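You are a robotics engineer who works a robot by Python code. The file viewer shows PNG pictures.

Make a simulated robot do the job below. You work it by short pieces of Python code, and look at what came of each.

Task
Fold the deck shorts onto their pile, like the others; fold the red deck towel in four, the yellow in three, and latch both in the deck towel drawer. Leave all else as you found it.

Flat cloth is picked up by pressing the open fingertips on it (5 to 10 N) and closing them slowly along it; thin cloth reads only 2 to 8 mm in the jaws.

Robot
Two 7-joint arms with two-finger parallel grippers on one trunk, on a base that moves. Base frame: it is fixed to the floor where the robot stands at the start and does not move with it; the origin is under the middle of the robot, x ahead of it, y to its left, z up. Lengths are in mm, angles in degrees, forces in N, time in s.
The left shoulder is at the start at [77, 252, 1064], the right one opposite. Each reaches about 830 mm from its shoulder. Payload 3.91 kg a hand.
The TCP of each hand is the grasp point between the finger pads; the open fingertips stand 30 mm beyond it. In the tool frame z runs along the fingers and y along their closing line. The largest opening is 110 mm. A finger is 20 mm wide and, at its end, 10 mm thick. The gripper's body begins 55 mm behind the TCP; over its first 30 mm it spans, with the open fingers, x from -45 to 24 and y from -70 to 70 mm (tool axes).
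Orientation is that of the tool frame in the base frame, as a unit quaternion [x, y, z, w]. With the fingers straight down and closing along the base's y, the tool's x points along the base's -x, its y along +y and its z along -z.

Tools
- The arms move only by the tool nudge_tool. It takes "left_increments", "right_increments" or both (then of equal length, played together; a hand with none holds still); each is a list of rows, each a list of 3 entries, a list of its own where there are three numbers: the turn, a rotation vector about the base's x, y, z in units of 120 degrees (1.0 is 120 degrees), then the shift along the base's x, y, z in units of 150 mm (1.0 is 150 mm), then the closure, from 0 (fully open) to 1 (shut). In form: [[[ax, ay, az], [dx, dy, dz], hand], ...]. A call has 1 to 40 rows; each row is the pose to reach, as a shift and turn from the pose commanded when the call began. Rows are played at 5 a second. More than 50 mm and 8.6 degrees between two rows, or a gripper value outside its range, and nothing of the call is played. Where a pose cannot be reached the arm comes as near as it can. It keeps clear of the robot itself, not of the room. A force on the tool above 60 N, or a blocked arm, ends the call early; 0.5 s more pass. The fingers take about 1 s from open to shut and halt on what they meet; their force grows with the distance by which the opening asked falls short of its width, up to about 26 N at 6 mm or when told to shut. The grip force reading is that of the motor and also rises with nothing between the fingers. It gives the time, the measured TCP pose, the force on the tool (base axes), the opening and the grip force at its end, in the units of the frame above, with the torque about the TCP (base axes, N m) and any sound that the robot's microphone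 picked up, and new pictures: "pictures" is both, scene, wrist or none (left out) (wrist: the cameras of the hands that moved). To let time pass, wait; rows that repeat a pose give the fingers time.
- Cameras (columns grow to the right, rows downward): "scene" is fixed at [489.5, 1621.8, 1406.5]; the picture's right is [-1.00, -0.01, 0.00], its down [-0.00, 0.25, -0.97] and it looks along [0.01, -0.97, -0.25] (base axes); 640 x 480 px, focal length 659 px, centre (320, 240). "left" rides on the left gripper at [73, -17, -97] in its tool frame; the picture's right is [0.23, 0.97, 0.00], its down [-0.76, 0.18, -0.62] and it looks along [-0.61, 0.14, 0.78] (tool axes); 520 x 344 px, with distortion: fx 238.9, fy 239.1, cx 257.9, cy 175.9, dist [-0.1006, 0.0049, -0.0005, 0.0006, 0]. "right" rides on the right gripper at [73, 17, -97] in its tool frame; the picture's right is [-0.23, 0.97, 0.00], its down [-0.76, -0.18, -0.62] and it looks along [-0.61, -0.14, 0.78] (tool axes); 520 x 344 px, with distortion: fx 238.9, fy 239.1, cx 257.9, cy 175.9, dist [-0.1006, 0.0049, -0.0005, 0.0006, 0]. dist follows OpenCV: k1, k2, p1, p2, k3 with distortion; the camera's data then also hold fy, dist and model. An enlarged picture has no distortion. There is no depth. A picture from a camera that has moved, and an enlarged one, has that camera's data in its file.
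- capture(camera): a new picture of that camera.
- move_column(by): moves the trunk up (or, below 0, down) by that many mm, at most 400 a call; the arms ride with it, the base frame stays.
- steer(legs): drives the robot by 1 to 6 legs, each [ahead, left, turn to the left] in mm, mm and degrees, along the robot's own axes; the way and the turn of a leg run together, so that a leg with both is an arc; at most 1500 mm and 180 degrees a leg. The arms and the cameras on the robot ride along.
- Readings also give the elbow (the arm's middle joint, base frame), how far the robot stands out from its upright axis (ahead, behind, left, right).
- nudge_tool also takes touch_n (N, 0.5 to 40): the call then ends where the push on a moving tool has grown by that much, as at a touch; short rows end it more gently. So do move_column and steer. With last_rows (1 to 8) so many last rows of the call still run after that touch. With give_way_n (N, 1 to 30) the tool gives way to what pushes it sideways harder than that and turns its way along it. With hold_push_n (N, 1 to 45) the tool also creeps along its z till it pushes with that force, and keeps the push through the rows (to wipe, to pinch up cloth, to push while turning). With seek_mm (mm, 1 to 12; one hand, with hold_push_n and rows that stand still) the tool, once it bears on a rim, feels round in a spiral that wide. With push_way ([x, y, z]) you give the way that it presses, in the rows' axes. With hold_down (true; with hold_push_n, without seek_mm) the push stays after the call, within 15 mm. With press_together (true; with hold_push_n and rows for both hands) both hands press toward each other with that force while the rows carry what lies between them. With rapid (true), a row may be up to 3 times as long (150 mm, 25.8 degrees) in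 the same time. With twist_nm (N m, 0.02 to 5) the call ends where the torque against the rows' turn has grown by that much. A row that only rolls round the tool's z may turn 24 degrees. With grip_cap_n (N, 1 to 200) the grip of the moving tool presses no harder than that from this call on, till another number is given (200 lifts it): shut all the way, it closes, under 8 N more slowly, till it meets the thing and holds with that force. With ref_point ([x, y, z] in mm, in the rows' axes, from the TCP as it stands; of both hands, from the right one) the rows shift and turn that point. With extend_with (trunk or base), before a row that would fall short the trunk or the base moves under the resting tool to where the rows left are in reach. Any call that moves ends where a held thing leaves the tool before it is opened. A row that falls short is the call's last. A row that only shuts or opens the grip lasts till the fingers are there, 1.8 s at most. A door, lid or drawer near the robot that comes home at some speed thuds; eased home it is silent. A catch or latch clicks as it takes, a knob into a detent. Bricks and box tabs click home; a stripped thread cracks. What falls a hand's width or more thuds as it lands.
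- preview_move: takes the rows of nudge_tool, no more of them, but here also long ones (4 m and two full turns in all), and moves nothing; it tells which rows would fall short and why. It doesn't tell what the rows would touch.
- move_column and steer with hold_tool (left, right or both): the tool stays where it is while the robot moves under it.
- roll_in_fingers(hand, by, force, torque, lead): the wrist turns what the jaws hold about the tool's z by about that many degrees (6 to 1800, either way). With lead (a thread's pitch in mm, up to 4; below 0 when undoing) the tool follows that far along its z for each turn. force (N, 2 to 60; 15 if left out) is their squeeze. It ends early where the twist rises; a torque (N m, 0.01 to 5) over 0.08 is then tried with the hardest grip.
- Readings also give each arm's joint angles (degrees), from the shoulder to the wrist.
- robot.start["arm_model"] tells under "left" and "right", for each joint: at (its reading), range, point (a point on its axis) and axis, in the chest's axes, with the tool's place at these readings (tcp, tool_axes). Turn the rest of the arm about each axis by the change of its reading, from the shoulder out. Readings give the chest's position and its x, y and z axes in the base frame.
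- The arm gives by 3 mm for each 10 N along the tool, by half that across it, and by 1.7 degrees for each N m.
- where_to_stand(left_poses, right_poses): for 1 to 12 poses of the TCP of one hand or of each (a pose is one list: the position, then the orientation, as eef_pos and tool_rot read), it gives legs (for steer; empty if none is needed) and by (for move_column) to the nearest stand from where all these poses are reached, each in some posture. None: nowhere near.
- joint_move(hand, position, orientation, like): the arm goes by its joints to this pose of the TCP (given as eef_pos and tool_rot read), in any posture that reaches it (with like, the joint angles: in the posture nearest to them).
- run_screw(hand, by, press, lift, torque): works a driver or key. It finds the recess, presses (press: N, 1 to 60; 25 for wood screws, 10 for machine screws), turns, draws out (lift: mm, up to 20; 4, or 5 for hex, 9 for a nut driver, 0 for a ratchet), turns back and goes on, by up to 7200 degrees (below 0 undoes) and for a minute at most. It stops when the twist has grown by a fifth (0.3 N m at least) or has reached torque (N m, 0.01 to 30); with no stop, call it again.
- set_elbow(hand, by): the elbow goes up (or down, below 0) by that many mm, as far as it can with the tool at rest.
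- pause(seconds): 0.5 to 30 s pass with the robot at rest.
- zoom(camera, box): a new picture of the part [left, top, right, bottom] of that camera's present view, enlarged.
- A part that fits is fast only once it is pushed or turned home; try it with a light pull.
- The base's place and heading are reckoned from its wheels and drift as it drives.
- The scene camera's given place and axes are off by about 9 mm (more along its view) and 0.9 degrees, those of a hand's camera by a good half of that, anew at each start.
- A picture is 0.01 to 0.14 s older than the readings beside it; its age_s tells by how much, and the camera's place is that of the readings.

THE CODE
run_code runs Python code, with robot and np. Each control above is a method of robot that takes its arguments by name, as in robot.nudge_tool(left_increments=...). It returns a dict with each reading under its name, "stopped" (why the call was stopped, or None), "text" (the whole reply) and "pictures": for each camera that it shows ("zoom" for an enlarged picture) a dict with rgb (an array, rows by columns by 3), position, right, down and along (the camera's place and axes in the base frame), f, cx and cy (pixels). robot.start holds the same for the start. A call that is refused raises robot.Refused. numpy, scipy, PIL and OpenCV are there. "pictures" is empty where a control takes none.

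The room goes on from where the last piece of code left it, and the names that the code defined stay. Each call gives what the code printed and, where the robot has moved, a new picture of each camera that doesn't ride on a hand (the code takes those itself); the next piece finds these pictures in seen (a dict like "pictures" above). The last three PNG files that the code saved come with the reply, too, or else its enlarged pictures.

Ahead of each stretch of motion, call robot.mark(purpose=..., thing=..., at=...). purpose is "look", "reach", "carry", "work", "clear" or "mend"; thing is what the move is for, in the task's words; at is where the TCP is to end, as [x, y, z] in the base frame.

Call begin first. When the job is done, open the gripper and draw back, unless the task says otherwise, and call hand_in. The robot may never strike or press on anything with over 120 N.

Request:
begin()

```text
The code runs in /workdir/runs/start0.
time_s: 0.0
left_eef_pos: [424.9, -82.3, 1085.4]
left_tool_rot: [0.0, 1.0, -0.001, 0.001]
left_ft_force: [-0.5, 0.4, 0.2]
left_moment: [0.01, -0.02, -0.02]
left_gripper_width: 110.0
left_grasp_force: 0.1
left_joint angles: [135.1, -4.5, -67.0, 80.9, -79.8, 113.3, -89.9]
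left_elbow: [395.9, 199.0, 1152.9]
right_eef_pos: [342.2, -449.8, 1019.6]
right_tool_rot: [0.001, 1.0, 0.001, 0.0]
right_ft_force: [0.5, 0.5, 0.2]
right_moment: [-0.01, -0.02, -0.02]
right_gripper_width: 109.8
right_grasp_force: 0.0
right_joint angles: [21.2, 88.7, 40.2, 122.4, 105.6, -115.2, 35.4]
right_elbow: [100.7, -581.9, 1073.3]
trunk travel left (down, up): [-327.0, 187.0]
robot x, y, heading: [-1.5, 0.6, 0.1]
stands out: [481.0, 311.0, 311.0, 652.0]
chest position: [60.3, -1.9, 1074.1]
chest axes: [[0.8468, 0.0, -0.5319], [0.0, 1.0, 0.0], [0.5319, 0.0, 0.8468]]
at 0 s; pictures: scene
```

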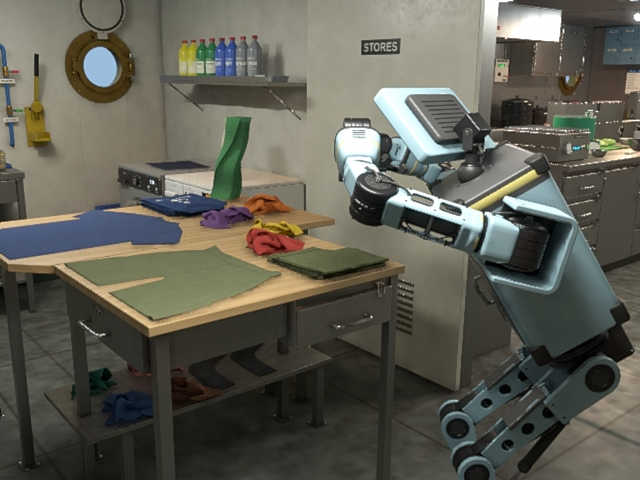

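```python
from PIL import Image
import json
print(robot.start.keys())
for k,v in robot.start.items():
    if k not in('pictures',): print(k, str(v)[:1500])
def save(p,name):
    Image.fromarray(np.asarray(p['rgb']).astype(np.uint8)).save(name)
L=robot.capture(camera='left'); R=robot.capture(camera='right')
print(L.keys()); 
for r in (L,R):
    for k,p in r['pictures'].items():
        print(k,{a:b for a,b in p.items() if a!='rgb'})
        save(p,k+'.png')
```

```text
dict_keys(['stopped', 'text', 'time_s', 'left_eef_pos', 'left_tool_rot', 'left_ft_force', 'left_moment', 'left_gripper_width', 'left_grasp_force', 'left_joint angles', 'left_elbow', 'right_eef_pos', 'right_tool_rot', 'right_ft_force', 'right_moment', 'right_gripper_width', 'right_grasp_force', 'right_joint angles', 'right_elbow', 'trunk travel left (down, up)', 'robot x, y, heading', 'stands out', 'chest position', 'chest axes', 'pictures', 'arm_model'])
stopped None
text time_s: 0.0
left_eef_pos: [424.9, -82.3, 1085.4]
left_tool_rot: [0.0, 1.0, -0.001, 0.001]
left_ft_force: [-0.5, 0.4, 0.2]
left_moment: [0.01, -0.02, -0.02]
left_gripper_width: 110.0
left_grasp_force: 0.1
left_joint angles: [135.1, -4.5, -67.0, 80.9, -79.8, 113.3, -89.9]
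left_elbow: [395.9, 199.0, 1152.9]
right_eef_pos: [342.2, -449.8, 1019.6]
right_tool_rot: [0.001, 1.0, 0.001, 0.0]
right_ft_force: [0.5, 0.5, 0.2]
right_moment: [-0.01, -0.02, -0.02]
right_gripper_width: 109.8
right_grasp_force: 0.0
right_joint angles: [21.2, 88.7, 40.2, 122.4, 105.6, -115.2, 35.4]
right_elbow: [100.7, -581.9, 1073.3]
trunk travel left (down, up): [-327.0, 187.0]
robot x, y, heading: [-1.5, 0.6, 0.1]
stands out: [481.0, 311.0, 311.0, 652.0]
chest position: [60.3, -1.9, 1074.1]
chest axes: [[0.8468, 0.0, -0.5319], [0.0, 1.0, 0.0], [0.5319, 0.0, 0.8468]]
time_s 0.0
left_eef_pos [424.9, -82.3, 1085.4]
left_tool_rot [0.0, 1.0, -0.001, 0.001]
left_ft_force [-0.5, 0.4, 0.2]
left_moment [0.01, -0.02, -0.02]
left_gripper_width 110.0
left_grasp_force 0.1
left_joint angles [135.1, -4.5, -67.0, 80.9, -79.8, 113.3, -89.9]
left_elbow [395.9, 199.0, 1152.9]
right_eef_pos [342.2, -449.8, 1019.6]
right_tool_rot [0.001, 1.0, 0.001, 0.0]
right_ft_force [0.5, 0.5, 0.2]
right_moment [-0.01, -0.02, -0.02]
right_gripper_width 109.8
right_grasp_force 0.0
right_joint angles [21.2, 88.7, 40.2, 122.4, 105.6, -115.2, 35.4]
right_elbow [100.7, -581.9, 1073.3]
trunk travel left (down, up) [-327.0, 187.0]
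robot x, y, heading [-1.5, 0.6, 0.1]
stands out [481.0, 311.0, 311.0, 652.0]
chest position [60.3, -1.9, 1074.1]
chest axes [[0.8468, 0.0, -0.5319], [0.0, 1.0, 0.0], [0.5319, 0.0, 0.8468]]
arm_model {'left': {'at': [135.12, -4.49, -66.99, 80.87, -79.85, 113.32, -89.89], 'range': [[-66.0, 170.0], [-23.0, 147.0], [-147.0, 147.0], [2.0, 144.0], [-164.0, 164.0], [-115.0, 115.0], [-172.0, 172.0]], 'point': [[20.0, 182.0, 0.0], [20.0, 252.0, 0.0], [90.2, 244.2, 70.5], [244.3, 198.4, 241.8], [245.8, 110.2, 294.5], [201.5, -81.7, 364.3], [230.9, -81.7, 317.8]], 'axis': [[0.0, -1.0, 0.0], [-0.7086, 0.0, 0.7057], [-0.7035, 0.0783, -0.7064], [0.6306, -0.3898, -0.6712], [0.2121, 0.9184, -0.3341], [0.8461, -0.0015, 0.5331], [-0.5331, -0.0002, 0.8461]], 'slides': [False, False, False, False, False, False, False], 'tcp': [302.8, -81.6, 203.5], 'tool_axes': [[-0.8461, -0.0005, -0.5331], [-0.0005, 1.0, -0.0001], [0.5331, 0.0002, -0.8461]]}, 'right': {'at': [21.23, 88.67, 40.2, 122.45, 105.58, -115.17, 35.41], 'range': [[-66.0, 170.0], [-23.0, 147.0], [-147.0, 147.0], [2.0, 144.0], [-164.0, 164.0], [-115.0, 115.0], [-172.0, 172.0]], 'point': [[20.0, -182.0, 0.0], [20.0, -252.0, 0.0], [20.8, -351.8, -2.2], [37.1, -585.2, 19.1], [84.3, -559.2, 106.7], [167.7, -449.8, 263.9], [196.9, -449.8, 217.4]], 'axis': [[0.0, -1.0, 0.0], [-0.9321, 0.0, -0.3621], [0.0084, -0.9997, -0.0216], [-0.8782, -0.0177, 0.478], [0.3991, 0.5237, 0.7526], [0.4899, -0.8156, 0.3078], [0.5318, -0.0002, -0.8469]], 'slides': [False, False, False, False, False, False, False], 'tcp': [268.7, -449.9, 103.0], 'tool_axes': [[-0.8469, 0.0011, -0.5318], [0.001, 1.0, 0.0004], [0.5318, -0.0002, -0.8469]]}}
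dict_keys(['stopped', 'text', 'taken', 'pictures'])
left {'position': array([ 351.6,  -99.4, 1183.8]), 'right': array([-0.2279,  0.9736, -0.0015]), 'down': array([0.7603, 0.1789, 0.6243]), 'along': array([ 0.6082,  0.1412, -0.7812]), 'f': 238.9, 'cx': 257.9, 'cy': 175.9, 'fy': 239.1, 'dist': array([-0.1006,  0.0049, -0.0005,  0.0006,  0.    ]), 'model': 'radial', 'age_s': 0.02}
right {'position': array([ 270. , -432.7, 1116.3]), 'right': array([2.273e-01, 9.738e-01, 2.000e-04]), 'down': array([ 0.763 , -0.1783,  0.6213]), 'along': array([ 0.6051, -0.1412, -0.7835]), 'f': 238.9, 'cx': 257.9, 'cy': 175.9, 'fy': 239.1, 'dist': array([-0.1006,  0.0049, -0.0005,  0.0006,  0.    ]), 'model': 'radial', 'age_s': 0.047}
at 0 s; pictures: left.png, right.png
```

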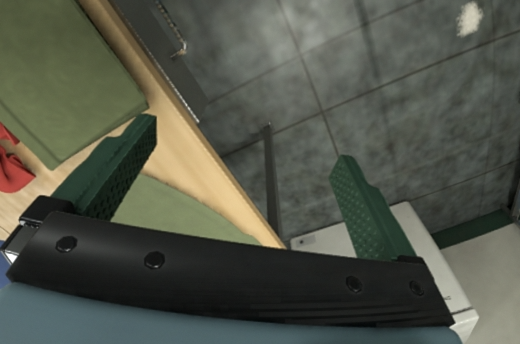

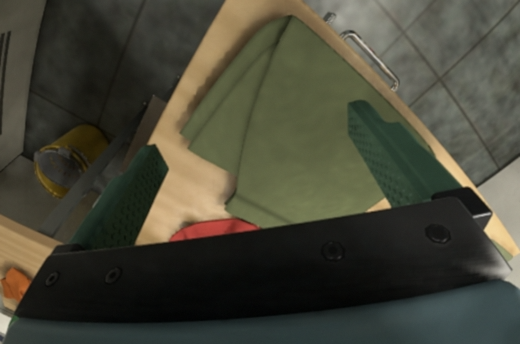

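```python
def zoom(cam,box,name=None):
    r=robot.zoom(camera=cam,box=box); p=r['pictures']['zoom']
    if name: save(p,name)
    return p
z1=zoom('scene',[0,170,240,350],'z1.png')
z2=zoom('scene',[180,170,420,350],'z2.png')
z3=zoom('scene',[40,300,360,480],'z3.png')
print({a:b for a,b in z1.items() if a!='rgb'}, z1['rgb'].shape)
print({a:b for a,b in robot.start['pictures']['scene'].items() if a!='rgb'})
```

```text
{'position': array([ 489.5, 1621.8, 1406.5]), 'right': array([-0.9999, -0.012 ,  0.    ]), 'down': array([-0.003 ,  0.2529, -0.9675]), 'along': array([ 0.0116, -0.9674, -0.253 ]), 'f': 1758.4, 'cx': 853.3, 'cy': 186.7, 'age_s': 0.014} (480, 640, 3)
{'position': array([ 489.5, 1621.8, 1406.5]), 'right': array([-0.9999, -0.012 ,  0.    ]), 'down': array([-0.003 ,  0.2529, -0.9675]), 'along': array([ 0.0116, -0.9674, -0.253 ]), 'f': 659.4, 'cx': 320.0, 'cy': 240.0, 'age_s': 0.014}
at 0 s; pictures: z1.png, z2.png, z3.png
```

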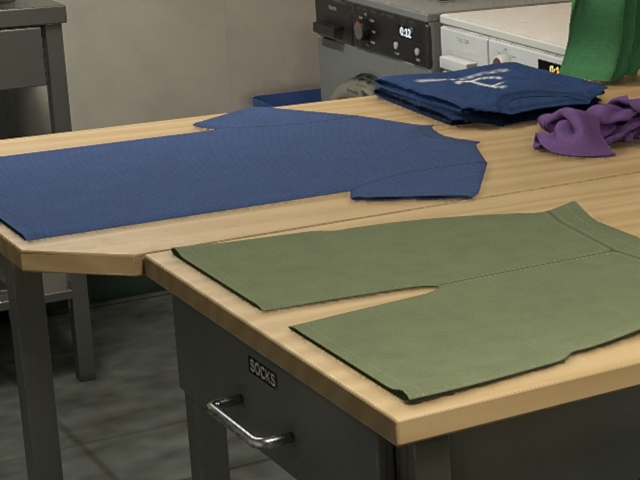

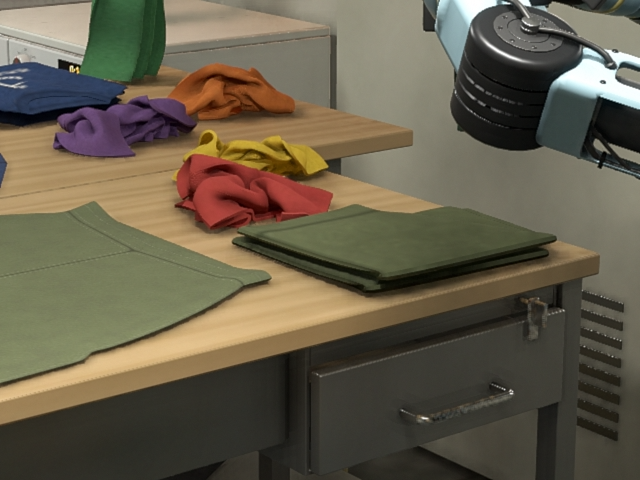

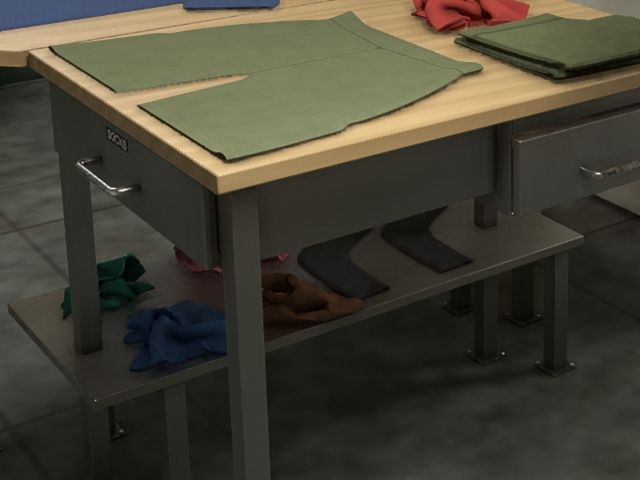

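```python
z1=zoom('scene',[290,260,410,350],'z1.png')
z2=zoom('scene',[230,200,390,300],'z2.png')
z3=zoom('scene',[355,265,405,305],'z3.png')
```

```text
at 0 s; pictures: z1.png, z2.png, z3.png
```

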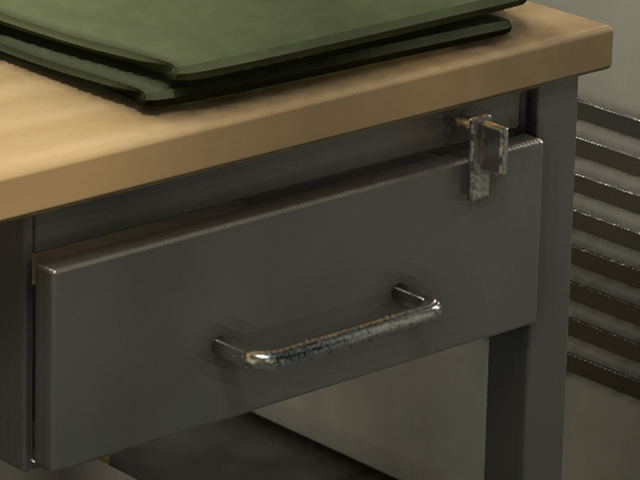

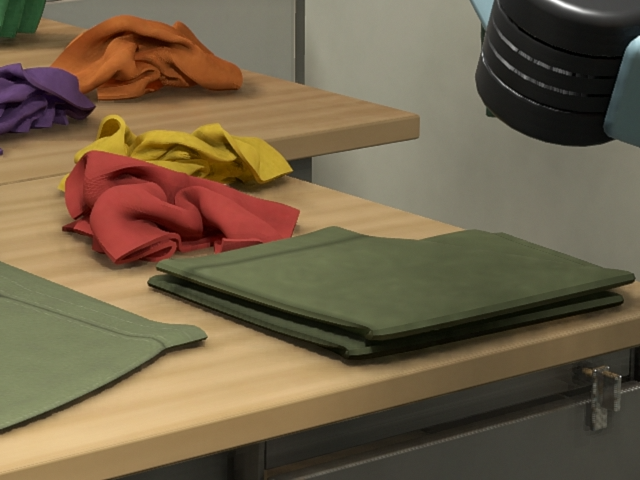

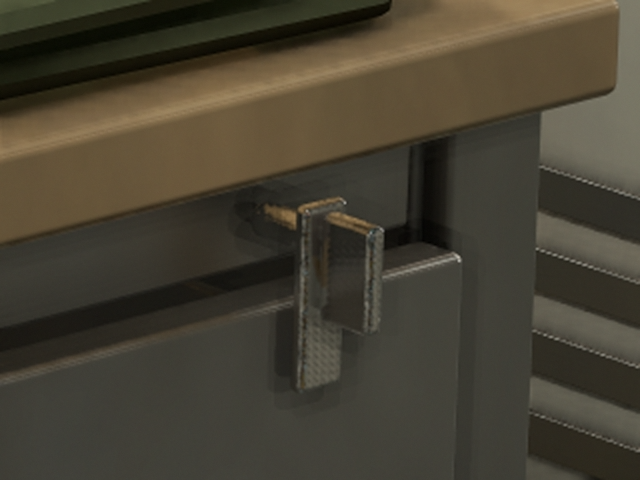

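```python
import cv2
from scipy.spatial.transform import Rotation as Rot
np.set_printoptions(precision=1,suppress=True,linewidth=160)
def ray(p,u,v):
    if 'dist' in p and p.get('dist') is not None:
        K=np.array([[p['f'],0,p['cx']],[0,p.get('fy',p['f']),p['cy']],[0,0,1]])
        x,y=cv2.undistortPointsIter(np.array([[[u,v]]],float),K,np.array(p['dist'],float),None,None,(3,100,1e-9))[0,0]
    else:
        x=(u-p['cx'])/p['f']; y=(v-p['cy'])/p['f']
    d=np.array(p['right'])*x+np.array(p['down'])*y+np.array(p['along'])
    return np.array(p['position'],float),d/np.linalg.norm(d)
def onz(p,u,v,z):
    o,d=ray(p,u,v); return o+d*(z-o[2])/d[2]
def onplane(p,u,v,pt,n):
    o,d=ray(p,u,v); n=np.array(n,float); return o+d*np.dot(np.array(pt)-o,n)/np.dot(d,n)
def proj(p,P):
    P=np.atleast_2d(np.array(P,float))-np.array(p['position'])
    X=P@np.array(p['right']);Y=P@np.array(p['down']);Z=P@np.array(p['along'])
    x=X/Z;y=Y/Z
    if 'dist' in p and p.get('dist') is not None:
        k1,k2,p1,p2,k3=p['dist']; r2=x*x+y*y
        rad=1+k1*r2+k2*r2*r2+k3*r2**3
        xd=x*rad+2*p1*x*y+p2*(r2+2*x*x); yd=y*rad+p1*(r2+2*y*y)+2*p2*x*y
        bad=(Z<=1)|(r2>3.2)
        x,y=xd,yd
    else: bad=Z<=1
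    uv=np.stack([x*p['f']+p['cx'],y*p.get('fy',p['f'])+p['cy']],1)
    uv[bad]=-1e4
    return uv
def tri(obs):
    A=np.zeros((3,3));b=np.zeros(3);rs=[]
    for p,u,v in obs:
        o,d=ray(p,u,v);M=np.eye(3)-np.outer(d,d);A+=M;b+=M@o;rs.append((o,M))
    X=np.linalg.solve(A,b)
    return X,[round(float(np.linalg.norm(M@(X-o))),1) for o,M in rs]
L0=L['pictures']['left'];R0=R['pictures']['right'];S0=robot.start['pictures']['scene']
zl=zoom('left',[0,0,300,200],'z1.png')
zr=zoom('right',[160,0,460,240],'z2.png')
zs=zoom('scene',[250,215,410,335],'z3.png')
print({a:b for a,b in zl.items() if a!='rgb'}, zl['rgb'].shape, zr['rgb'].shape)
```

```text
{'position': array([ 351.6,  -99.4, 1183.8]), 'right': array([-0.2,  1. , -0. ]), 'down': array([0.8, 0.2, 0.6]), 'along': array([ 0.6,  0.1, -0.8]), 'f': 305.2, 'cx': 459.7, 'cy': 310.0, 'age_s': 0.02} (347, 520, 3) (347, 520, 3)
at 0 s; pictures: z1.png, z2.png, z3.png
```

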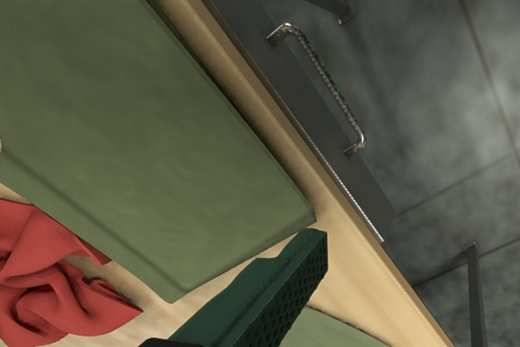

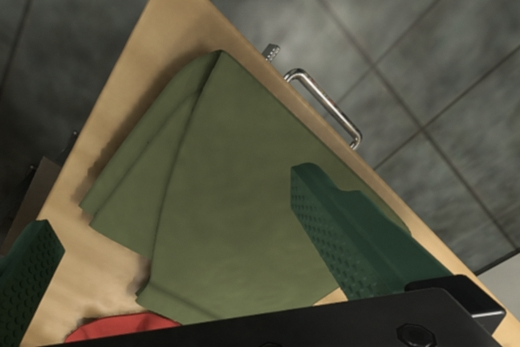

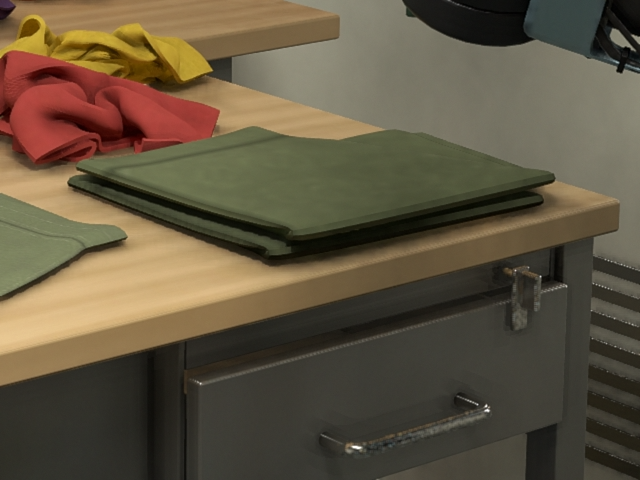

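```python
print('pile cornerA',tri([(zs,289,236),(zl,316,222)]))
print('pile cornerB',tri([(zs,554,177),(zr,221,50)]))
print('pile cornerC',tri([(zs,79,168),(zl,171,303)]))
print('pile cornerD',tri([(zs,254,127),(zr,137,303)]))
print('handle L',tri([(zs,325,440),(zl,348,152)]))
print('handle R',tri([(zs,460,400),(zl,270,40)]))
print('handle R bend',tri([(zs,487,411),(zl,287,26),(zr,296,72)]))
print('handle L bend',tri([(zs,352,450),(zl,363,143),(zr,360,139)]))
print('drawer top left',tri([(zs,199,381),(zl,382,241)]))
```

```text
pile cornerA (array([ 518.5, -231. ,  827.1]), [15.7, 15.7])
pile cornerB (array([ 294.8, -400.6,  814.8]), [0.4, 0.4])
pile cornerC (array([ 688.3, -434.5,  826.6]), [18.6, 18.6])
pile cornerD (array([ 545.5, -553.6,  822.9]), [11.8, 11.8])
handle L (array([ 485.7, -245.1,  655.2]), [8.3, 8.3])
handle R (array([ 376.4, -349.8,  645.5]), [6.5, 6.5])
handle R bend (array([ 355.5, -303.4,  663.3]), [9.9, 16.7, 11.1])
handle L bend (array([ 462.8, -209.7,  666.8]), [8.9, 15.1, 9.4])
drawer top left (array([ 579.4, -168.5,  734.7]), [11.6, 11.6])
at 0 s; pictures: none, as the robot has not moved
```

```python
print('hand only: R bend',tri([(zl,287,26),(zr,296,72)]),' L bend',tri([(zl,363,143),(zr,360,139)]))
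def warp(p,z,o,eu,ev,W,H,s=1.0):
    # image col along eu, row along ev, s mm per px
    cc,rr=np.meshgrid(np.arange(W),np.arange(H))
    P=np.array([o[0],o[1],z])+s*cc.reshape(-1,1)*np.array([eu[0],eu[1],0])+s*rr.reshape(-1,1)*np.array([ev[0],ev[1],0])
    uv=proj(p,P).astype(np.float32)
    return cv2.remap(np.asarray(p['rgb']).astype(np.uint8),uv[:,0].reshape(H,W),uv[:,1].reshape(H,W),cv2.INTER_CUBIC)
def grid(img,o,eu,ev,s,step=100):
    return img
zs2=zoom('scene',[0,170,420,350]); print(zs2['rgb'].shape)
ims=[]
for p in (L0,R0,zs2):
    im=warp(p,810,(1400,400),(0,-1),(-1,0),700,650,2.0).copy()
    for k in range(0,700,50):
        cv2.line(im,(k,0),(k,650),(255,255,255),1) if k%100==0 else None
        cv2.line(im,(0,k),(700,k),(255,255,255),1) if k%100==0 else None
    ims.append(im)
for i,im in enumerate(ims): Image.fromarray(im).save(f'w{i}.png')
```

```text
hand only: R bend (array([ 354.4, -303.9,  695.7]), [8.1, 8.1])  L bend (array([ 458.9, -213.4,  689.9]), [9.1, 9.1])
(480, 640, 3)
at 0 s; pictures: w0.png, w1.png, w2.png
```

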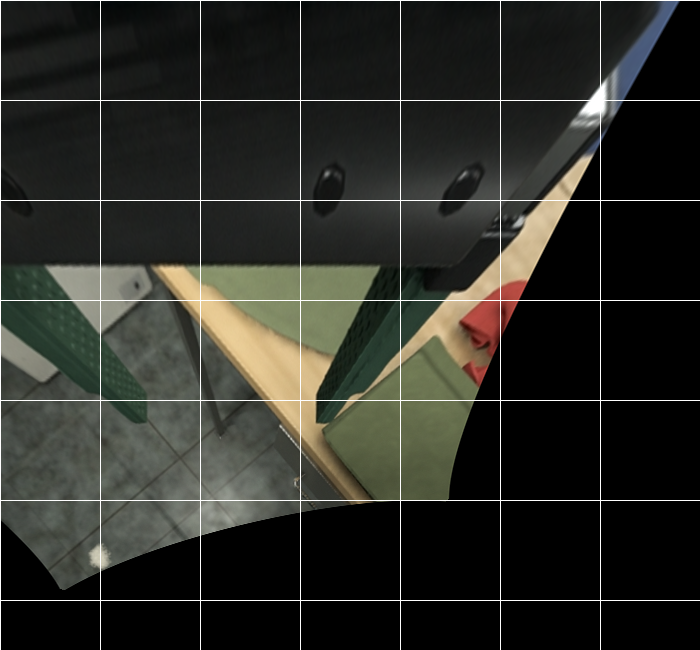

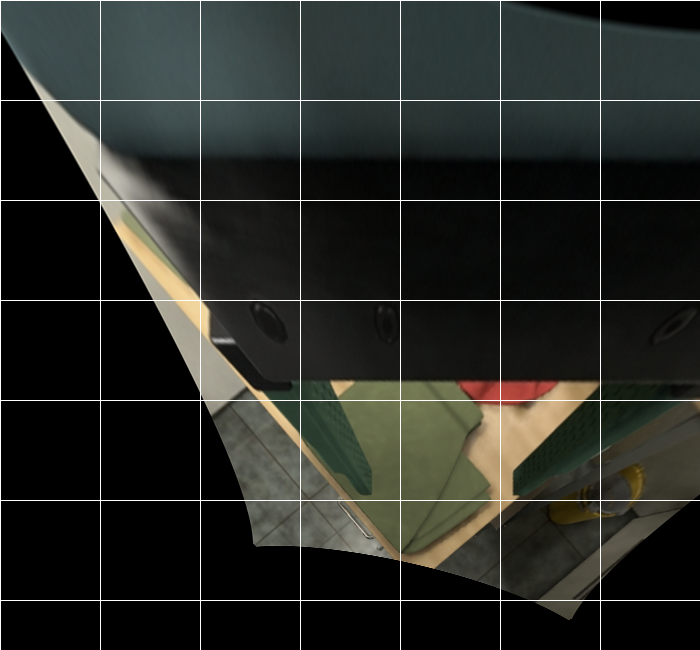

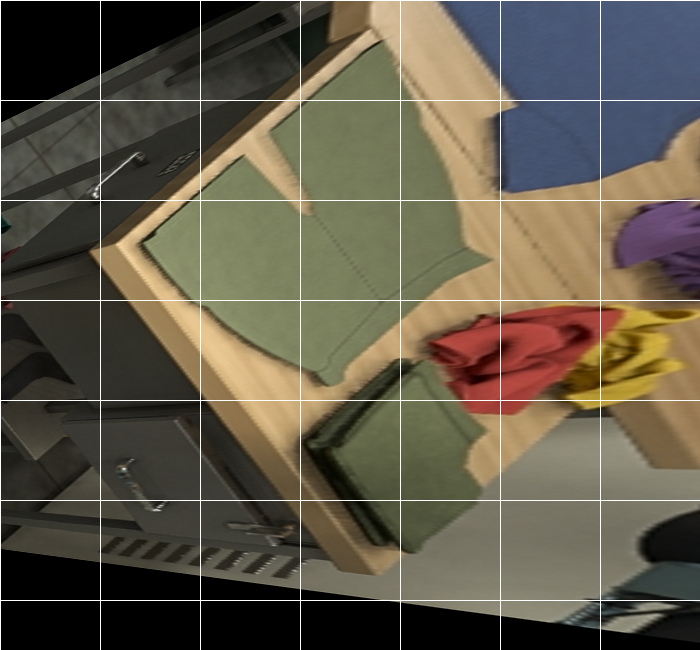

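```python
def Rdown(yaw=0,pitch=0,roll=0):
    # fingers down; yaw about base z; pitch>0 tilts the fingers toward the heading (yaw direction); roll>0 tilts fingers to the left
    R0_=Rot.from_quat([0,1,0,0])
    return Rot.from_euler('z',yaw,degrees=True)*Rot.from_euler('x',roll,degrees=True)*Rot.from_euler('y',-pitch,degrees=True)*R0_
def pose(p,R): return [float(x) for x in p]+[float(x) for x in R.as_quat()]
print(Rdown(0,30).apply([0,0,1])*10,Rdown(0,0,30).apply([0,0,1])*10)
for pitch in (0,20,40):
  for x in (700,800,900,1000):
    try:
        r=robot.where_to_stand(left_poses=[pose([x,300,850],Rdown(0,pitch))])
        print(pitch,x,r['text'].replace('\n',' | ')[:300])
    except Exception as e: print(pitch,x,e)
```

```text
[ 5.   0.  -8.7] [ 0.   5.  -8.7]
0 700 legs: [[150.0, 0.0, 0.0]] | by: 0.0
0 800 legs: [[225.0, 0.0, 0.0]] | by: 0.0
0 900 legs: [[300.0, 0.0, 0.0]] | by: -100.0
0 1000 legs: [[450.0, 0.0, 0.0]] | by: 0.0
20 700 legs: [[75.0, 0.0, 0.0]] | by: 0.0
20 800 legs: [[150.0, 0.0, 0.0]] | by: 0.0
20 900 legs: [[300.0, 0.0, 0.0]] | by: 0.0
20 1000 legs: [[375.0, 0.0, 0.0]] | by: 0.0
40 700 legs: [] | by: 0.0
40 800 legs: [[75.0, 0.0, 0.0]] | by: -100.0
40 900 legs: [[225.0, 0.0, 0.0]] | by: 0.0
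40 1000 legs: [[300.0, 0.0, 0.0]] | by: 0.0
at 0 s; pictures: scene
```

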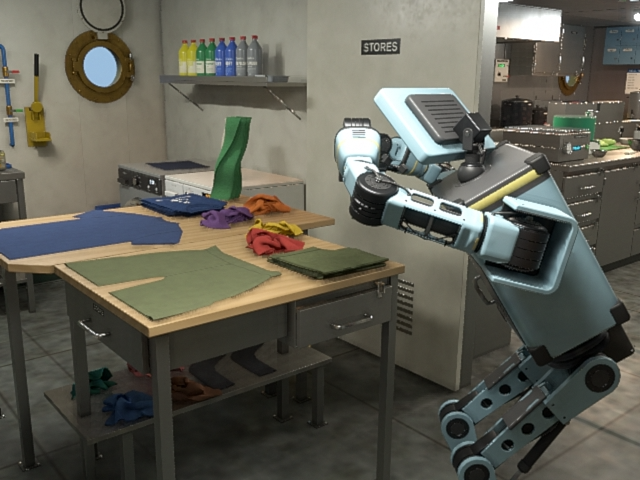

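```python
zb=zoom('scene',[340,255,640,480],'z1.png')
for nm,(u,v) in dict(knee=(438,412),knee2=(440,440),ankle=(457,468),trunkfront=(470,255),trunklow=(533,355),hip=(628,330)).items():
    print(nm,onplane(S0,u,v,[0,0,0],[0,1,0]),onplane(S0,u,v,[0,130,0],[0,1,0]),onplane(S0,u,v,[0,-130,0],[0,1,0]))
cur=np.array(robot.start['left_eef_pos'])
for pitch in (0,45,70):
  for x in (580,620,660,700,740,780,820,860):
    d=(np.array([x,252,850])-cur)/150
    rv=(Rdown(0,pitch)*Rot.from_quat(robot.start['left_tool_rot']).inv()).as_rotvec(degrees=True)/120
    r=robot.preview_move(left_increments=[[list(rv),list(d),0]])
    print(pitch,x,r['text'].replace('\n',' | ')[:330])
zc=zoom('scene',[300,120,620,400],'z2.png')
```

```text
knee [187.8  -0.  499.4] [211.9 130.  572.1] [ 163.6 -130.   426.7]
knee2 [178.4   0.  413.9] [203.3 130.  493.5] [ 153.5 -130.   334.4]
ankle [127.1   0.  326.7] [156.2 130.  413.3] [  98.1 -130.   240.2]
trunkfront [126.4   0.  944. ] [155.5 130.  981.1] [  97.3 -130.   906.9]
trunklow [-56.1   0.  668.8] [-12.4 130.  727.9] [ -99.8 -130.   609.7]
hip [-298.3    0.   741.1] [-235.1  130.   794.4] [-361.4 -130.   687.8]
0 580 every row is in reach
0 620 every row is in reach
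0 660 every row is in reach
0 700 every row is in reach
0 740 left hand would fall short: row 1 (row 1: joint 7 at its end (1 is at the shoulder); short by 31.0 mm and 0.0 degrees; the last pose is in reach with the trunk moved by -150.0 mm; with extend_with the robot looks for a place from which the rows are in reach)
0 780 left hand would fall short: row 1 (row 1: joint 7 at its end (1 is at the shoulder); short by 95.0 mm and 0.0 degrees; no clear posture reaches the last pose from here; it does with the base 100.0 mm ahead and 0.0 to the left and the trunk moved by -150.0; with extend_with the robot looks for a place from which the rows are in r
0 820 left hand would fall short: row 1 (row 1: the arm is stretched; short by 155.0 mm and 0.0 degrees; no clear posture reaches the last pose from here; it does with the base 200.0 mm ahead and 0.0 to the left; with extend_with the robot looks for a place from which the rows are in reach)
0 860 left hand would fall short: row 1 (row 1: the arm is stretched; short by 210.0 mm and 0.0 degrees; no clear posture reaches the last pose from here; it does with the base 200.0 mm ahead and 0.0 to the left; with extend_with the robot looks for a place from which the rows are in reach)
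45 580 every row is in reach
45 620 every row is in reach
45 660 every row is in reach
45 700 every row is in reach
45 740 every row is in reach
45 780 every row is in reach
45 820 every row is in reach
45 860 left hand would fall short: row 1 (row 1: the arm is stretched; short by 17.0 mm and 1.0 degrees; the last pose is in reach with the trunk moved by -50.0 mm; with extend_with the robot looks for a place from which the rows are in reach)
70 580 left hand would fall short: row 1 (row 1: joint 5 at its end (1 is at the shoulder); short by 58.0 mm and 9.0 degrees; another posture of the arm reaches the last pose; with extend_with the robot looks for a place from which the rows are in reach)
70 620 left hand would fall short: row 1 (row 1: joint 5 at its end (1 is at the shoulder); short by 55.0 mm and 9.0 degrees; another posture of the arm reaches the last pose; with extend_with the robot looks for a place from which the rows are in reach)
70 660 left hand would fall short: row 1 (row 1: joint 5 at its end (1 is at the shoulder); short by 51.0 mm and 8.0 degrees; another posture of the arm reaches the last pose; with extend_with the robot looks for a place from which the rows are in reach)
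70 700 left hand would fall short: row 1 (row 1: joint 5 at its end (1 is at the shoulder); short by 46.0 mm and 7.0 degrees; another posture of the arm reaches the last pose; with extend_with the robot looks for a place from which the rows are in reach)
70 740 left hand would fall short: row 1 (row 1: joint 5 at its end (1 is at the shoulder); short by 39.0 mm and 5.0 degrees; another posture of the arm reaches the last pose; with extend_with the robot looks for a place from which the rows are in reach)
70 780 left hand would fall short: row 1 (row 1: joint 5 at its end (1 is at the shoulder); short by 32.0 mm and 4.0 degrees; another posture of the arm reaches the last pose; with extend_with the robot looks for a place from which the rows are in reach)
70 820 left hand would fall short: row 1 (row 1: joint 5 at its end (1 is at the shoulder); short by 12.0 mm and 2.0 degrees; another posture of the arm reaches the last pose; with extend_with the robot looks for a place from which the rows are in reach)
70 860 every row is in reach
at 0 s; pictures: scene, z1.png, z2.png
```

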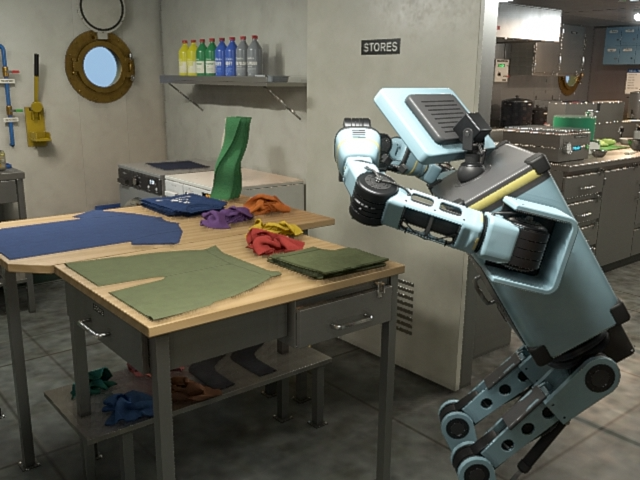

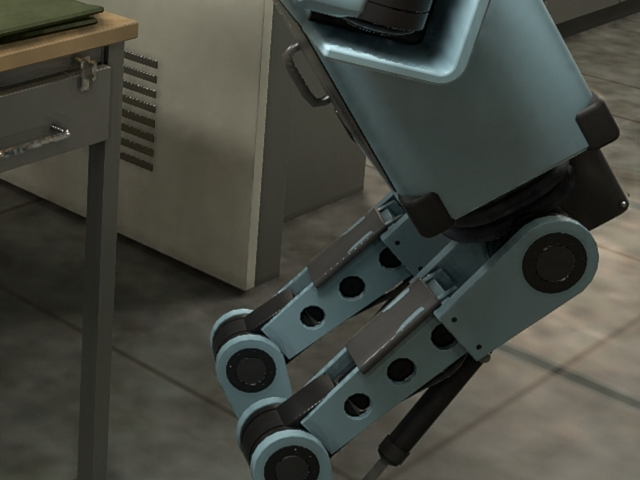

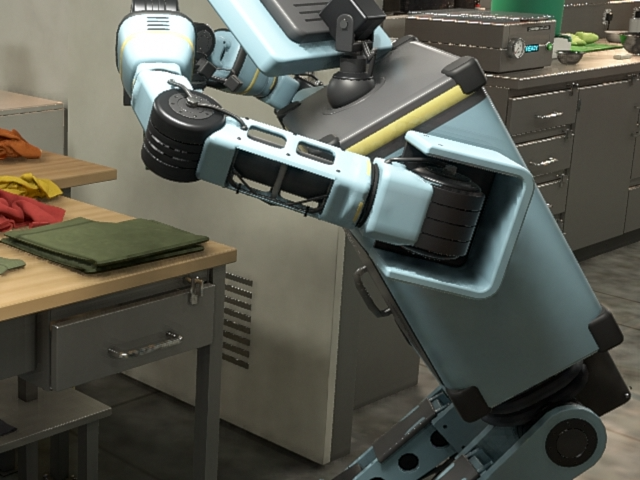

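```python
from PIL import ImageDraw
def toolpts(r,h,pts):
    return np.array(r[h+'_eef_pos'])+Rot.from_quat(r[h+'_tool_rot']).apply(pts)
tips=[[sx,sy,30] for sx in(-10,10) for sy in(-55,55,-65,65)]
outs=[]
for h,boxes in (('left',([110,90,200,150],[305,135,395,195])),('right',([110,125,200,185],[320,80,410,140]))):
    row=[]
    for b in boxes:
        p=zoom(h,b); im=Image.fromarray(p['rgb'].astype(np.uint8)); d=ImageDraw.Draw(im)
        for (u,v) in proj(p,toolpts(robot.start,h,tips)): d.ellipse([u-3,v-3,u+3,v+3],outline=(255,0,0))
        row.append(np.array(im))
    outs.append(np.hstack(row))
Image.fromarray(np.vstack(outs)).save('z1.png')
za=zoom('scene',[30,240,190,360],'z2.png')
```

```text
at 0 s; pictures: z1.png, z2.png
```

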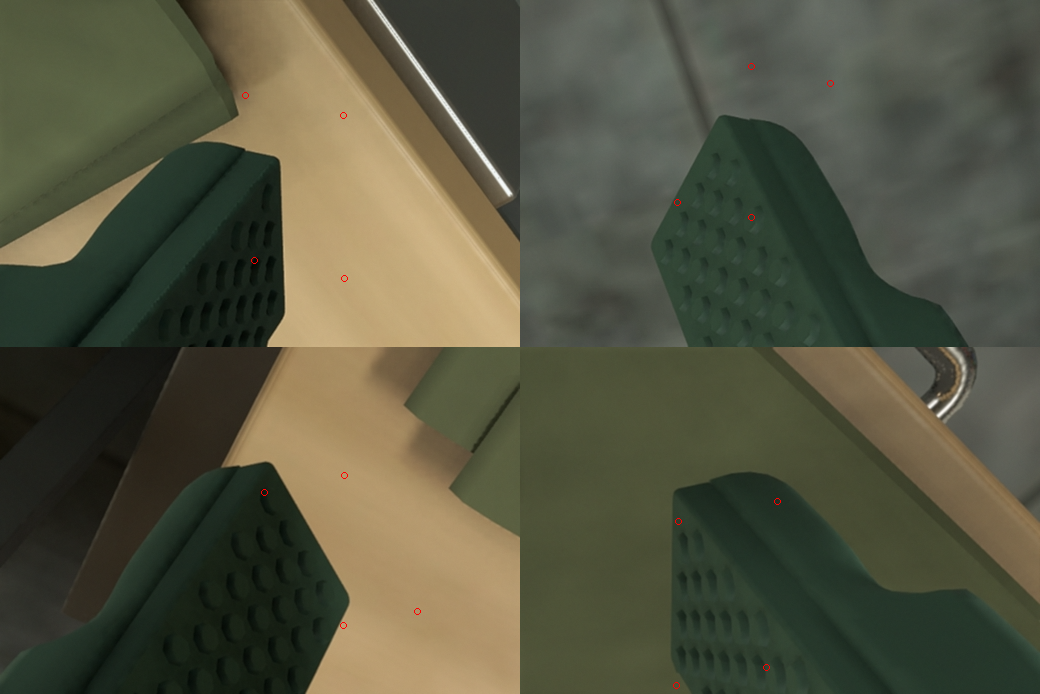

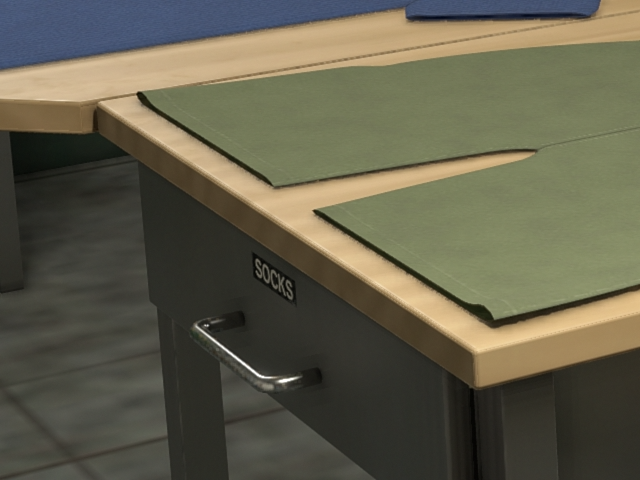

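```python
from scipy.optimize import least_squares
CAL={'left':np.zeros(6),'right':np.zeros(6),'scene':np.zeros(6)}
def corr(p,d):
    Rc=np.stack([p['right'],p['down'],p['along']],1).astype(float)
    U,_,Vt=np.linalg.svd(Rc);Rc=U@Vt
    q=dict(p); q['position']=np.array(p['position'],float)+Rc@d[:3]
    R2=Rc@Rot.from_rotvec(np.radians(d[3:])).as_matrix()
    q['right'],q['down'],q['along']=R2[:,0],R2[:,1],R2[:,2]
    return q
fz={h:[zoom(h,b) for b in bs] for h,bs in (('left',([110,90,200,150],[305,135,395,195])),('right',([110,125,200,185],[320,80,410,140])))}
fobs={'left':[(0,279,157,1,-1),(0,284,314,-1,-1),(1,200,115,1,1),(1,131,245,-1,1)],
      'right':[(0,271,115,1,-1),(0,349,254,-1,-1),(1,154,143,1,1),(1,151,318,-1,1)]}
def fres(h,d,hw=9.5,tz=30,hy=55):
    out=[]
    for i,u,v,sx,sy in fobs[h]:
        out+=list((proj(corr(fz[h][i],d),toolpts(robot.start,h,[[sx*hw,sy*hy,tz]]))[0]-[u,v])/4)
    return out
def f(x):
    return np.r_[fres('left',x[:6],x[12],x[13],x[14]),fres('right',x[6:12],x[12],x[13],x[14]),x[:3]/3,x[3:6]/.35,x[6:9]/3,x[9:12]/.35,(x[12]-10)/1,(x[13]-30)/.5,(x[14]-55)/.5]
s=least_squares(f,np.r_[np.zeros(12),10,30,55]); 
with np.printoptions(precision=2): print(s.x); print(s.fun)
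CAL['left']=s.x[:6].copy();CAL['right']=s.x[6:12].copy()
zl_=corr(zl,CAL['left']);zr_=corr(zr,CAL['right'])
print('hand only: R bend',tri([(zl_,287,26),(zr_,296,72)]),' L bend',tri([(zl_,363,143),(zr_,360,139)]))
q1=zoom('left',[60,0,300,260],'z1.png'); q2=zoom('right',[170,0,520,260],'z2.png')
```

```text
[ 4.49 -4.55  2.55  0.15  0.18 -0.1   3.92  0.91  7.7  -0.05  0.18 -0.04  9.73 29.71 55.73]
[ 0.09 -0.05  0.2   0.22  0.2  -0.35 -0.3  -0.05 -0.07 -0.09  0.61  0.07 -0.28  0.51  0.01 -0.48  1.5  -1.52  0.85  0.44  0.51 -0.27  1.31  0.3   2.57 -0.13
  0.53 -0.1  -0.27 -0.57  1.47]
hand only: R bend (array([ 355.5, -300.1,  692.6]), [3.1, 3.1])  L bend (array([ 459.4, -209.9,  686.3]), [4.1, 4.1])
at 0 s; pictures: z1.png, z2.png
```

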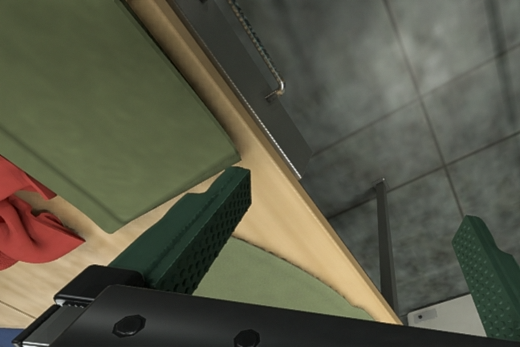

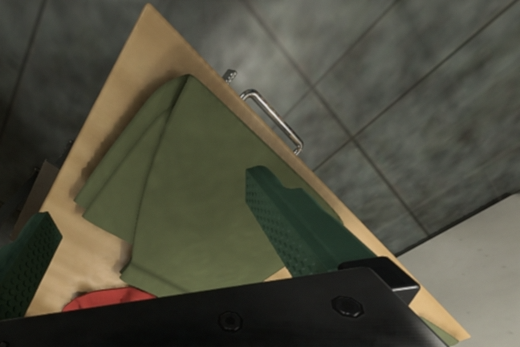

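```python
q1_=corr(q1,CAL['left']);q2_=corr(q2,CAL['right']);L0_=corr(L0,CAL['left']);R0_=corr(R0,CAL['right'])
print('leg foot',onz(q1_,382,181,0))
print('white corner',tri([(L0_,408,202),(q2_,516,194)]), onz(L0_,408,202,0), onz(q2_,516,194,0))
zA=zoom('scene',[250,215,410,335]); zB=zoom('scene',[30,240,190,360])
def TW(x,u,v,z=None):
    a=np.radians(x[2]); eu=np.array([np.sin(a),-np.cos(a),0]); ev=np.array([np.cos(a),np.sin(a),0])
    return np.array([x[0],x[1],x[3] if z is None else z])+u*eu+v*ev
def linres(p,A,B,pts):
    uv=proj(p,[A,B]); d=uv[1]-uv[0]; d/=np.linalg.norm(d); n=np.array([-d[1],d[0]])
    return [(np.array(t)-uv[0])@n for t in pts]
def f(x):
    # x: corner(front right) x,y, heading, h, W, D, scene corr(6)
    sA=corr(zA,x[6:12]);sB=corr(zB,x[6:12]); r=[]
    r+=list((proj(sA,TW(x,0,0))[0]-[619,201])/2)
    r+=list((proj(sB,TW(x,-x[4],0))[0]-[473,352])/2)
    r+=list((proj(sB,TW(x,-x[4],x[5]))[0]-[98,103])/2)
    r+=[t/2 for t in linres(sA,TW(x,0,0),TW(x,0,500),[(215,78),(380,128)])]
    r+=list((proj(q2_,TW(x,0,0))[0]-[150,2])/2)
    r+=[t/2 for t in linres(q2_,TW(x,0,0),TW(x,-400,0),[(300,154),(399,257),(471,336)])]
    r+=[t/2 for t in linres(q2_,TW(x,0,0),TW(x,0,300),[(75,140),(28,316)])[:1]]
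    r+=[t/2 for t in linres(q1_,TW(x,-200,0),TW(x,-600,0),[(160,0),(392,323)])]
    r+=list((proj(sA,[355.5,-300.1,690])[0]-[487,411])/8)+list((proj(sA,[459.4,-209.9,690])[0]-[352,450])/8)
    return np.r_[r,x[6:8]/5,x[8]/9,x[9:12]/.55]
s=least_squares(f,np.r_[250,-380,-50,825,850,650,np.zeros(6)])
with np.printoptions(precision=2): print(s.x); print(s.fun)
TX=s.x[:6].copy(); CAL['scene']=s.x[6:12].copy()
def W2T(P,x=None):
    x=TX if x is None else x
    a=np.radians(x[2]); d=np.array(P)[:2]-x[:2]
    return np.array([d@[np.sin(a),-np.cos(a)],d@[np.cos(a),np.sin(a)],P[2] if len(P)>2 else 0])
print('leg foot T',W2T(onz(q1_,382,181,0)),'robot',W2T([0,0,0]))
def twarp(p,z,u0,u1,v0,v1,s=1.5,step=100):
    a=np.radians(TX[2]); eu=np.array([np.sin(a),-np.cos(a)]); ev=np.array([np.cos(a),np.sin(a)])
    W=int((u1-u0)/s);H=int((v1-v0)/s)
    im=warp(p,z,TW(TX,u0,v1),eu,-ev,W,H,s).copy()
    if step:
        for u in range(int(np.ceil(u0/step))*step,int(u1),step):
            c=int(round((u-u0)/s)); cv2.putText(im,str(u),(c+2,12),0,0.38,(255,255,0),1)
            for v in range(int(np.ceil(v0/step))*step,int(v1),step):
                r_=int(round((v1-v)/s)); cv2.drawMarker(im,(c,r_),(255,255,255),cv2.MARKER_CROSS,7,1)
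        for v in range(int(np.ceil(v0/step))*step,int(v1),step):
            cv2.putText(im,str(v),(2,int((v1-v)/s)-2),0,0.38,(0,255,255),1)
    return im
Image.fromarray(twarp(corr(zs2,CAL['scene']),TX[3],-1000,300,-100,1100,1.5)).save('z1.png')
```

```text
leg foot [903.9  96.1   0. ]
white corner (array([1209. , 1187.4,   41. ]), [3.7, 3.7]) [1244.5 1234.4    0. ] [1240.  1248.1    0. ]
[ 240.75 -423.18  -49.74  819.88  884.97  672.21    0.21   -1.81    0.37    0.69   -0.03   -0.55]
[ 0.35 -0.22  0.06  0.1  -0.03  0.05  0.2   0.11  0.5  -1.3  -0.83 -1.29 -0.21  1.09 -1.57  2.2  -0.67 -0.78 -0.48 -0.51  0.04 -0.36  0.04  1.25 -0.05 -1.  ]
leg foot T [-841.6   32.2    0. ] robot [ -89.7 -478.5    0. ]
at 0 s; pictures: z1.png
```

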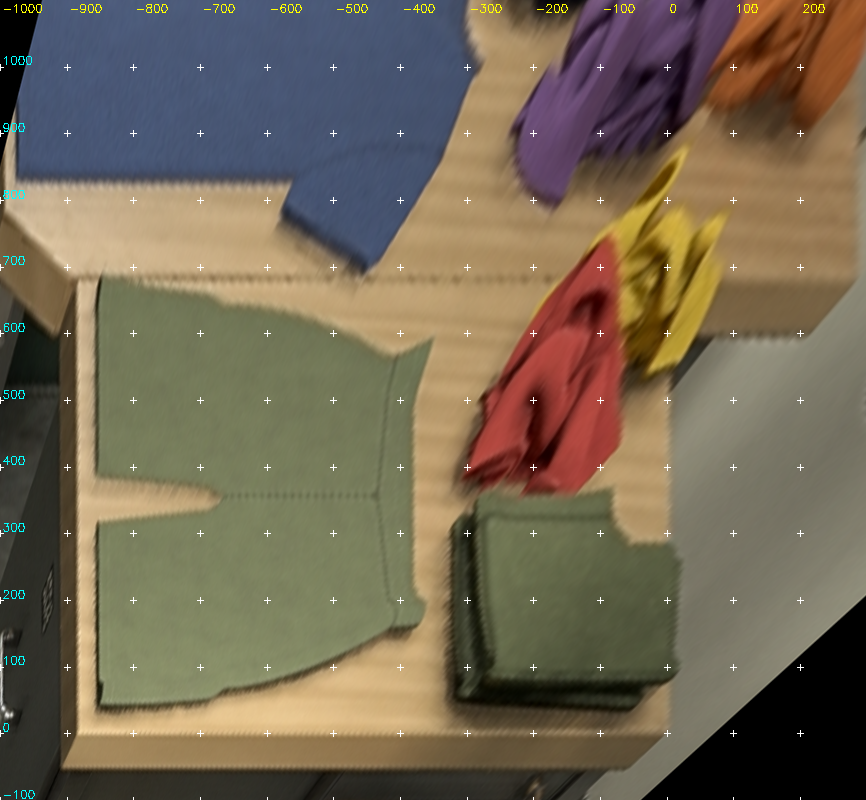

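```python
AM=robot.start['arm_model']
ST=dict(robot.start)
def upd(r):
    for k,v in r.items():
        if k not in('pictures','text'): ST[k]=v
    return r
def fk(h,q,chest=None):
    m=AM[h]; R=np.eye(3); t=np.zeros(3); pts=[]
    for i in range(7):
        ax=np.array(m['axis'][i]);ax=ax/np.linalg.norm(ax);p=np.array(m['point'][i])
        pts.append(R@p+t)
        Ri=Rot.from_rotvec(ax*np.radians(q[i]-m['at'][i])).as_matrix()
        t=R@(p-Ri@p)+t; R=R@Ri
    cp,ca=chest if chest is not None else (ST['chest position'],ST['chest axes'])
    C=np.array(ca).T; cp=np.array(cp)
    return C@(R@np.array(m['tcp'])+t)+cp, Rot.from_matrix(C@R@np.array(m['tool_axes']).T), [C@p+cp for p in pts]
def ik(h,P,R,q0,chest=None,w=0.02):
    lo=np.array([a for a,b in AM[h]['range']])+2;hi=np.array([b for a,b in AM[h]['range']])-2
    q0=np.clip(np.array(q0,float),lo+.1,hi-.1)
    def f(q):
        p,r,_=fk(h,q,chest); return np.r_[p-P,(r*R.inv()).as_rotvec(degrees=True)*3,(q-q0)*w]
    s=least_squares(f,q0,bounds=(lo,hi)); return s.x,np.linalg.norm(s.fun[:3]),np.linalg.norm(s.fun[3:6])/3
for h in('left','right'):
    p,r,pts=fk(h,ST[h+'_joint angles']); print(p,r.as_quat(),pts[3],pts[5])
qn=[25,70,35,115,95,-100,30]
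for h,P,yaw in(('left',[350,230,1060],-90),('left',[350,230,850],-90),('left',[330,230,1200],-90),('left',[700,230,870],-90),('right',[475,-200,1060],90),('right',[475,-200,850],90),('right',[700,-200,870],90)):
    q,e,a=ik(h,np.array(P),Rdown(yaw),qn); print(h,P,q,round(e,1),round(a,1),'elbow',fk(h,q)[2][3])
```

```text
[ 424.6  -83.6 1085.2] [0. 1. 0. 0.] [ 395.8  196.4 1148.8] [ 424.6  -83.7 1275.2]
[ 342.6 -452.  1018.4] [ 0.  1. -0. -0.] [ 101.9 -587.1 1070.7] [ 342.9 -451.8 1208.4]
left [350, 230, 1060] [ 132.4   53.5  -62.1  128.9  119.4 -113.    -7. ] 0.0 0.0 elbow [ 290.6  501.8 1116.3]
left [350, 230, 850] [  78.6   52.1  -46.6  140.4   78.  -113.   -14.1] 0.0 0.0 elbow [251.9 499.4 925.6]
left [330, 230, 1200] [   9.4  132.    70.9  110.8  142.3 -105.6  -27.4] 0.0 0.0 elbow [ 180.4  478.5 1284.5]
left [700, 230, 870] [ 107.8   10.8  -41.3   39.3   44.2 -104.6  -74.1] 0.0 0.0 elbow [ 403.1  293.  1003.1]
right [475, -200, 1060] [ 132.6   40.4  -70.7  103.8  105.1 -113.   -22.2] 0.0 0.0 elbow [ 342.6 -448.2 1122.7]
right [475, -200, 850] [  89.2   38.4  -52.6  113.4   71.3 -113.   -27.2] 0.0 0.0 elbow [ 318.5 -441.9  928.8]
right [700, -200, 870] [ 108.3    7.3  -41.8   37.9   43.7 -104.2  -71.6] 0.1 0.0 elbow [ 405.6 -276.3 1005.6]
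at 0 s; pictures: none, as the robot has not moved
```

```python
from scipy.spatial.transform import Slerp
from scipy.interpolate import PchipInterpolator
CLO={'left':0.0,'right':0.0}
def cur(h): return np.array(ST[h+'_eef_pos'],float),Rot.from_quat(ST[h+'_tool_rot'])
def wc(w): return float(np.clip(1-w/110,0,1))
def plan(paths,step=40,astep=7.5,hold=0,n=None,ease=True,smooth=True,cstep=0.25):
    # paths: {hand:[(pos,Rot,closure),...]} same number of waypoints for both hands; None keeps the last value
    W={}
    for h,wp in paths.items():
        p,R=cur(h);c=CLO[h];l=[(p,R,c)]
        for w in wp:
            p=p if w[0] is None else np.array(w[0],float);R=R if w[1] is None else w[1];c=c if w[2] is None else w[2]
            l.append((p,R,c))
        W[h]=l
    m=len(next(iter(W.values())));seg=np.zeros(m-1)
    for h,l in W.items():
        for i in range(m-1):
            seg[i]=max(seg[i],np.linalg.norm(l[i+1][0]-l[i][0])/step,np.degrees((l[i+1][1]*l[i][1].inv()).magnitude())/astep,abs(l[i+1][2]-l[i][2])/cstep,1e-3)
    s=np.r_[0,np.cumsum(seg)]
    N=n or int(np.ceil(s[-1]+(1.5 if ease and s[-1]>2 else 0)))
    while True:
        w=np.ones(N)
        if ease and N>=4: w[0]=w[-1]=0.4;w[1]=min(w[1],0.85);w[-2]=min(w[-2],0.85)
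        t=np.minimum(np.cumsum(w)/w.sum()*s[-1],s[-1]); out={};ok=True;absl={}
        for h,l in W.items():
            PP=np.array([a[0] for a in l])
            P=PchipInterpolator(s,PP)(t) if (smooth and m>2) else np.stack([np.interp(t,s,PP[:,k]) for k in range(3)],1)
            RR=Slerp(s,Rot.concatenate([a[1] for a in l]))(t);C=np.interp(t,s,[a[2] for a in l])
            rows=[];pp,pr=l[0][0],l[0][1]
            for k in range(N):
                if np.linalg.norm(P[k]-pp)>49 or np.degrees((RR[k]*pr.inv()).magnitude())>8.4: ok=False
                pp,pr=P[k],RR[k]
                rows.append([[float(a) for a in (RR[k]*l[0][1].inv()).as_rotvec(degrees=True)/120],[float(a) for a in (P[k]-l[0][0])/150],float(np.clip(C[k],0,1))])
            rows+= [rows[-1]]*hold
            out[h+'_increments']=rows
        if ok: return out
        N+=1
def brief(r):
    s=f"t={r.get('time_s')} stopped={r.get('stopped')}"
    for h in('left','right'):
        R=Rot.from_quat(ST[h+'_tool_rot'])
        s+=f"\n {h}: T={W2T(ST[h+'_eef_pos'])} F={ST[h+'_ft_force']} M={ST[h+'_moment']} w={ST[h+'_gripper_width']} g={ST[h+'_grasp_force']} q={np.round(ST[h+'_joint angles']).astype(int).tolist()}"
    known=('time_s','left_','right_','trunk travel','robot x','stands out','chest ')
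    extra=[l for l in r['text'].split('\n') if not l.startswith(known)]
    print(s,'\n',' | '.join(extra))
def prev(paths,**k):
    a=plan(paths,**k); r=robot.preview_move(**a); print('rows',len(next(iter(a.values()))),r['text']); return r
def go(paths,step=40,astep=7.5,hold=0,n=None,ease=True,smooth=True,cstep=0.25,quiet=False,**kw):
    a=plan(paths,step,astep,hold,n,ease,smooth,cstep)
    r=upd(robot.nudge_tool(**a,**kw))
    for h in paths: CLO[h]=a[h+'_increments'][-1][2]
    if not quiet: brief(r)
    return r
PICS=[]
def cap(h,name=None):
    p=robot.capture(camera=h)['pictures'][h]; PICS.append((h,p,dict(ST)))
    if name: save(p,name)
    return corr(p,CAL[h])
def cz(h,box,name=None): return corr(zoom(h,box,name),CAL[h])
robot.mark(purpose='reach',thing='deck shorts',at=[350,230,1080])
r=upd(robot.joint_move(hand='left',position=[350,230,1080],orientation=list(Rdown(-90).as_quat()),like=[132,53,-62,125,119,-108,-7])); brief(r)
print(r['stands out'],r['chest position'])
prev({'right':[([460,-200,1080],Rdown(90),wc(60))]})
pl=cap('left','z1.png')
```

```text
t=6.4 stopped=None
 left: T=[-505.2 -427.9 1079.7] F=[0.5, -0.3, 0.2] M=[-0.03, 0.03, -0.02] w=110.0 g=0.2 q=[142, 54, -70, 126, 123, -110, -10]
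 right: T=[ -60.3   85.8 1019.6] F=[0.1, -0.2, -0.7] M=[0.01, -0.01, 0.02] w=109.8 g=0.0 q=[22, 89, 39, 122, 106, -115, 35] 
 
[420.0, 311.0, 576.0, 652.0] [60.3, -1.9, 1073.6]
rows 14 every row is in reach
at 6 s; pictures: scene, z1.png
```

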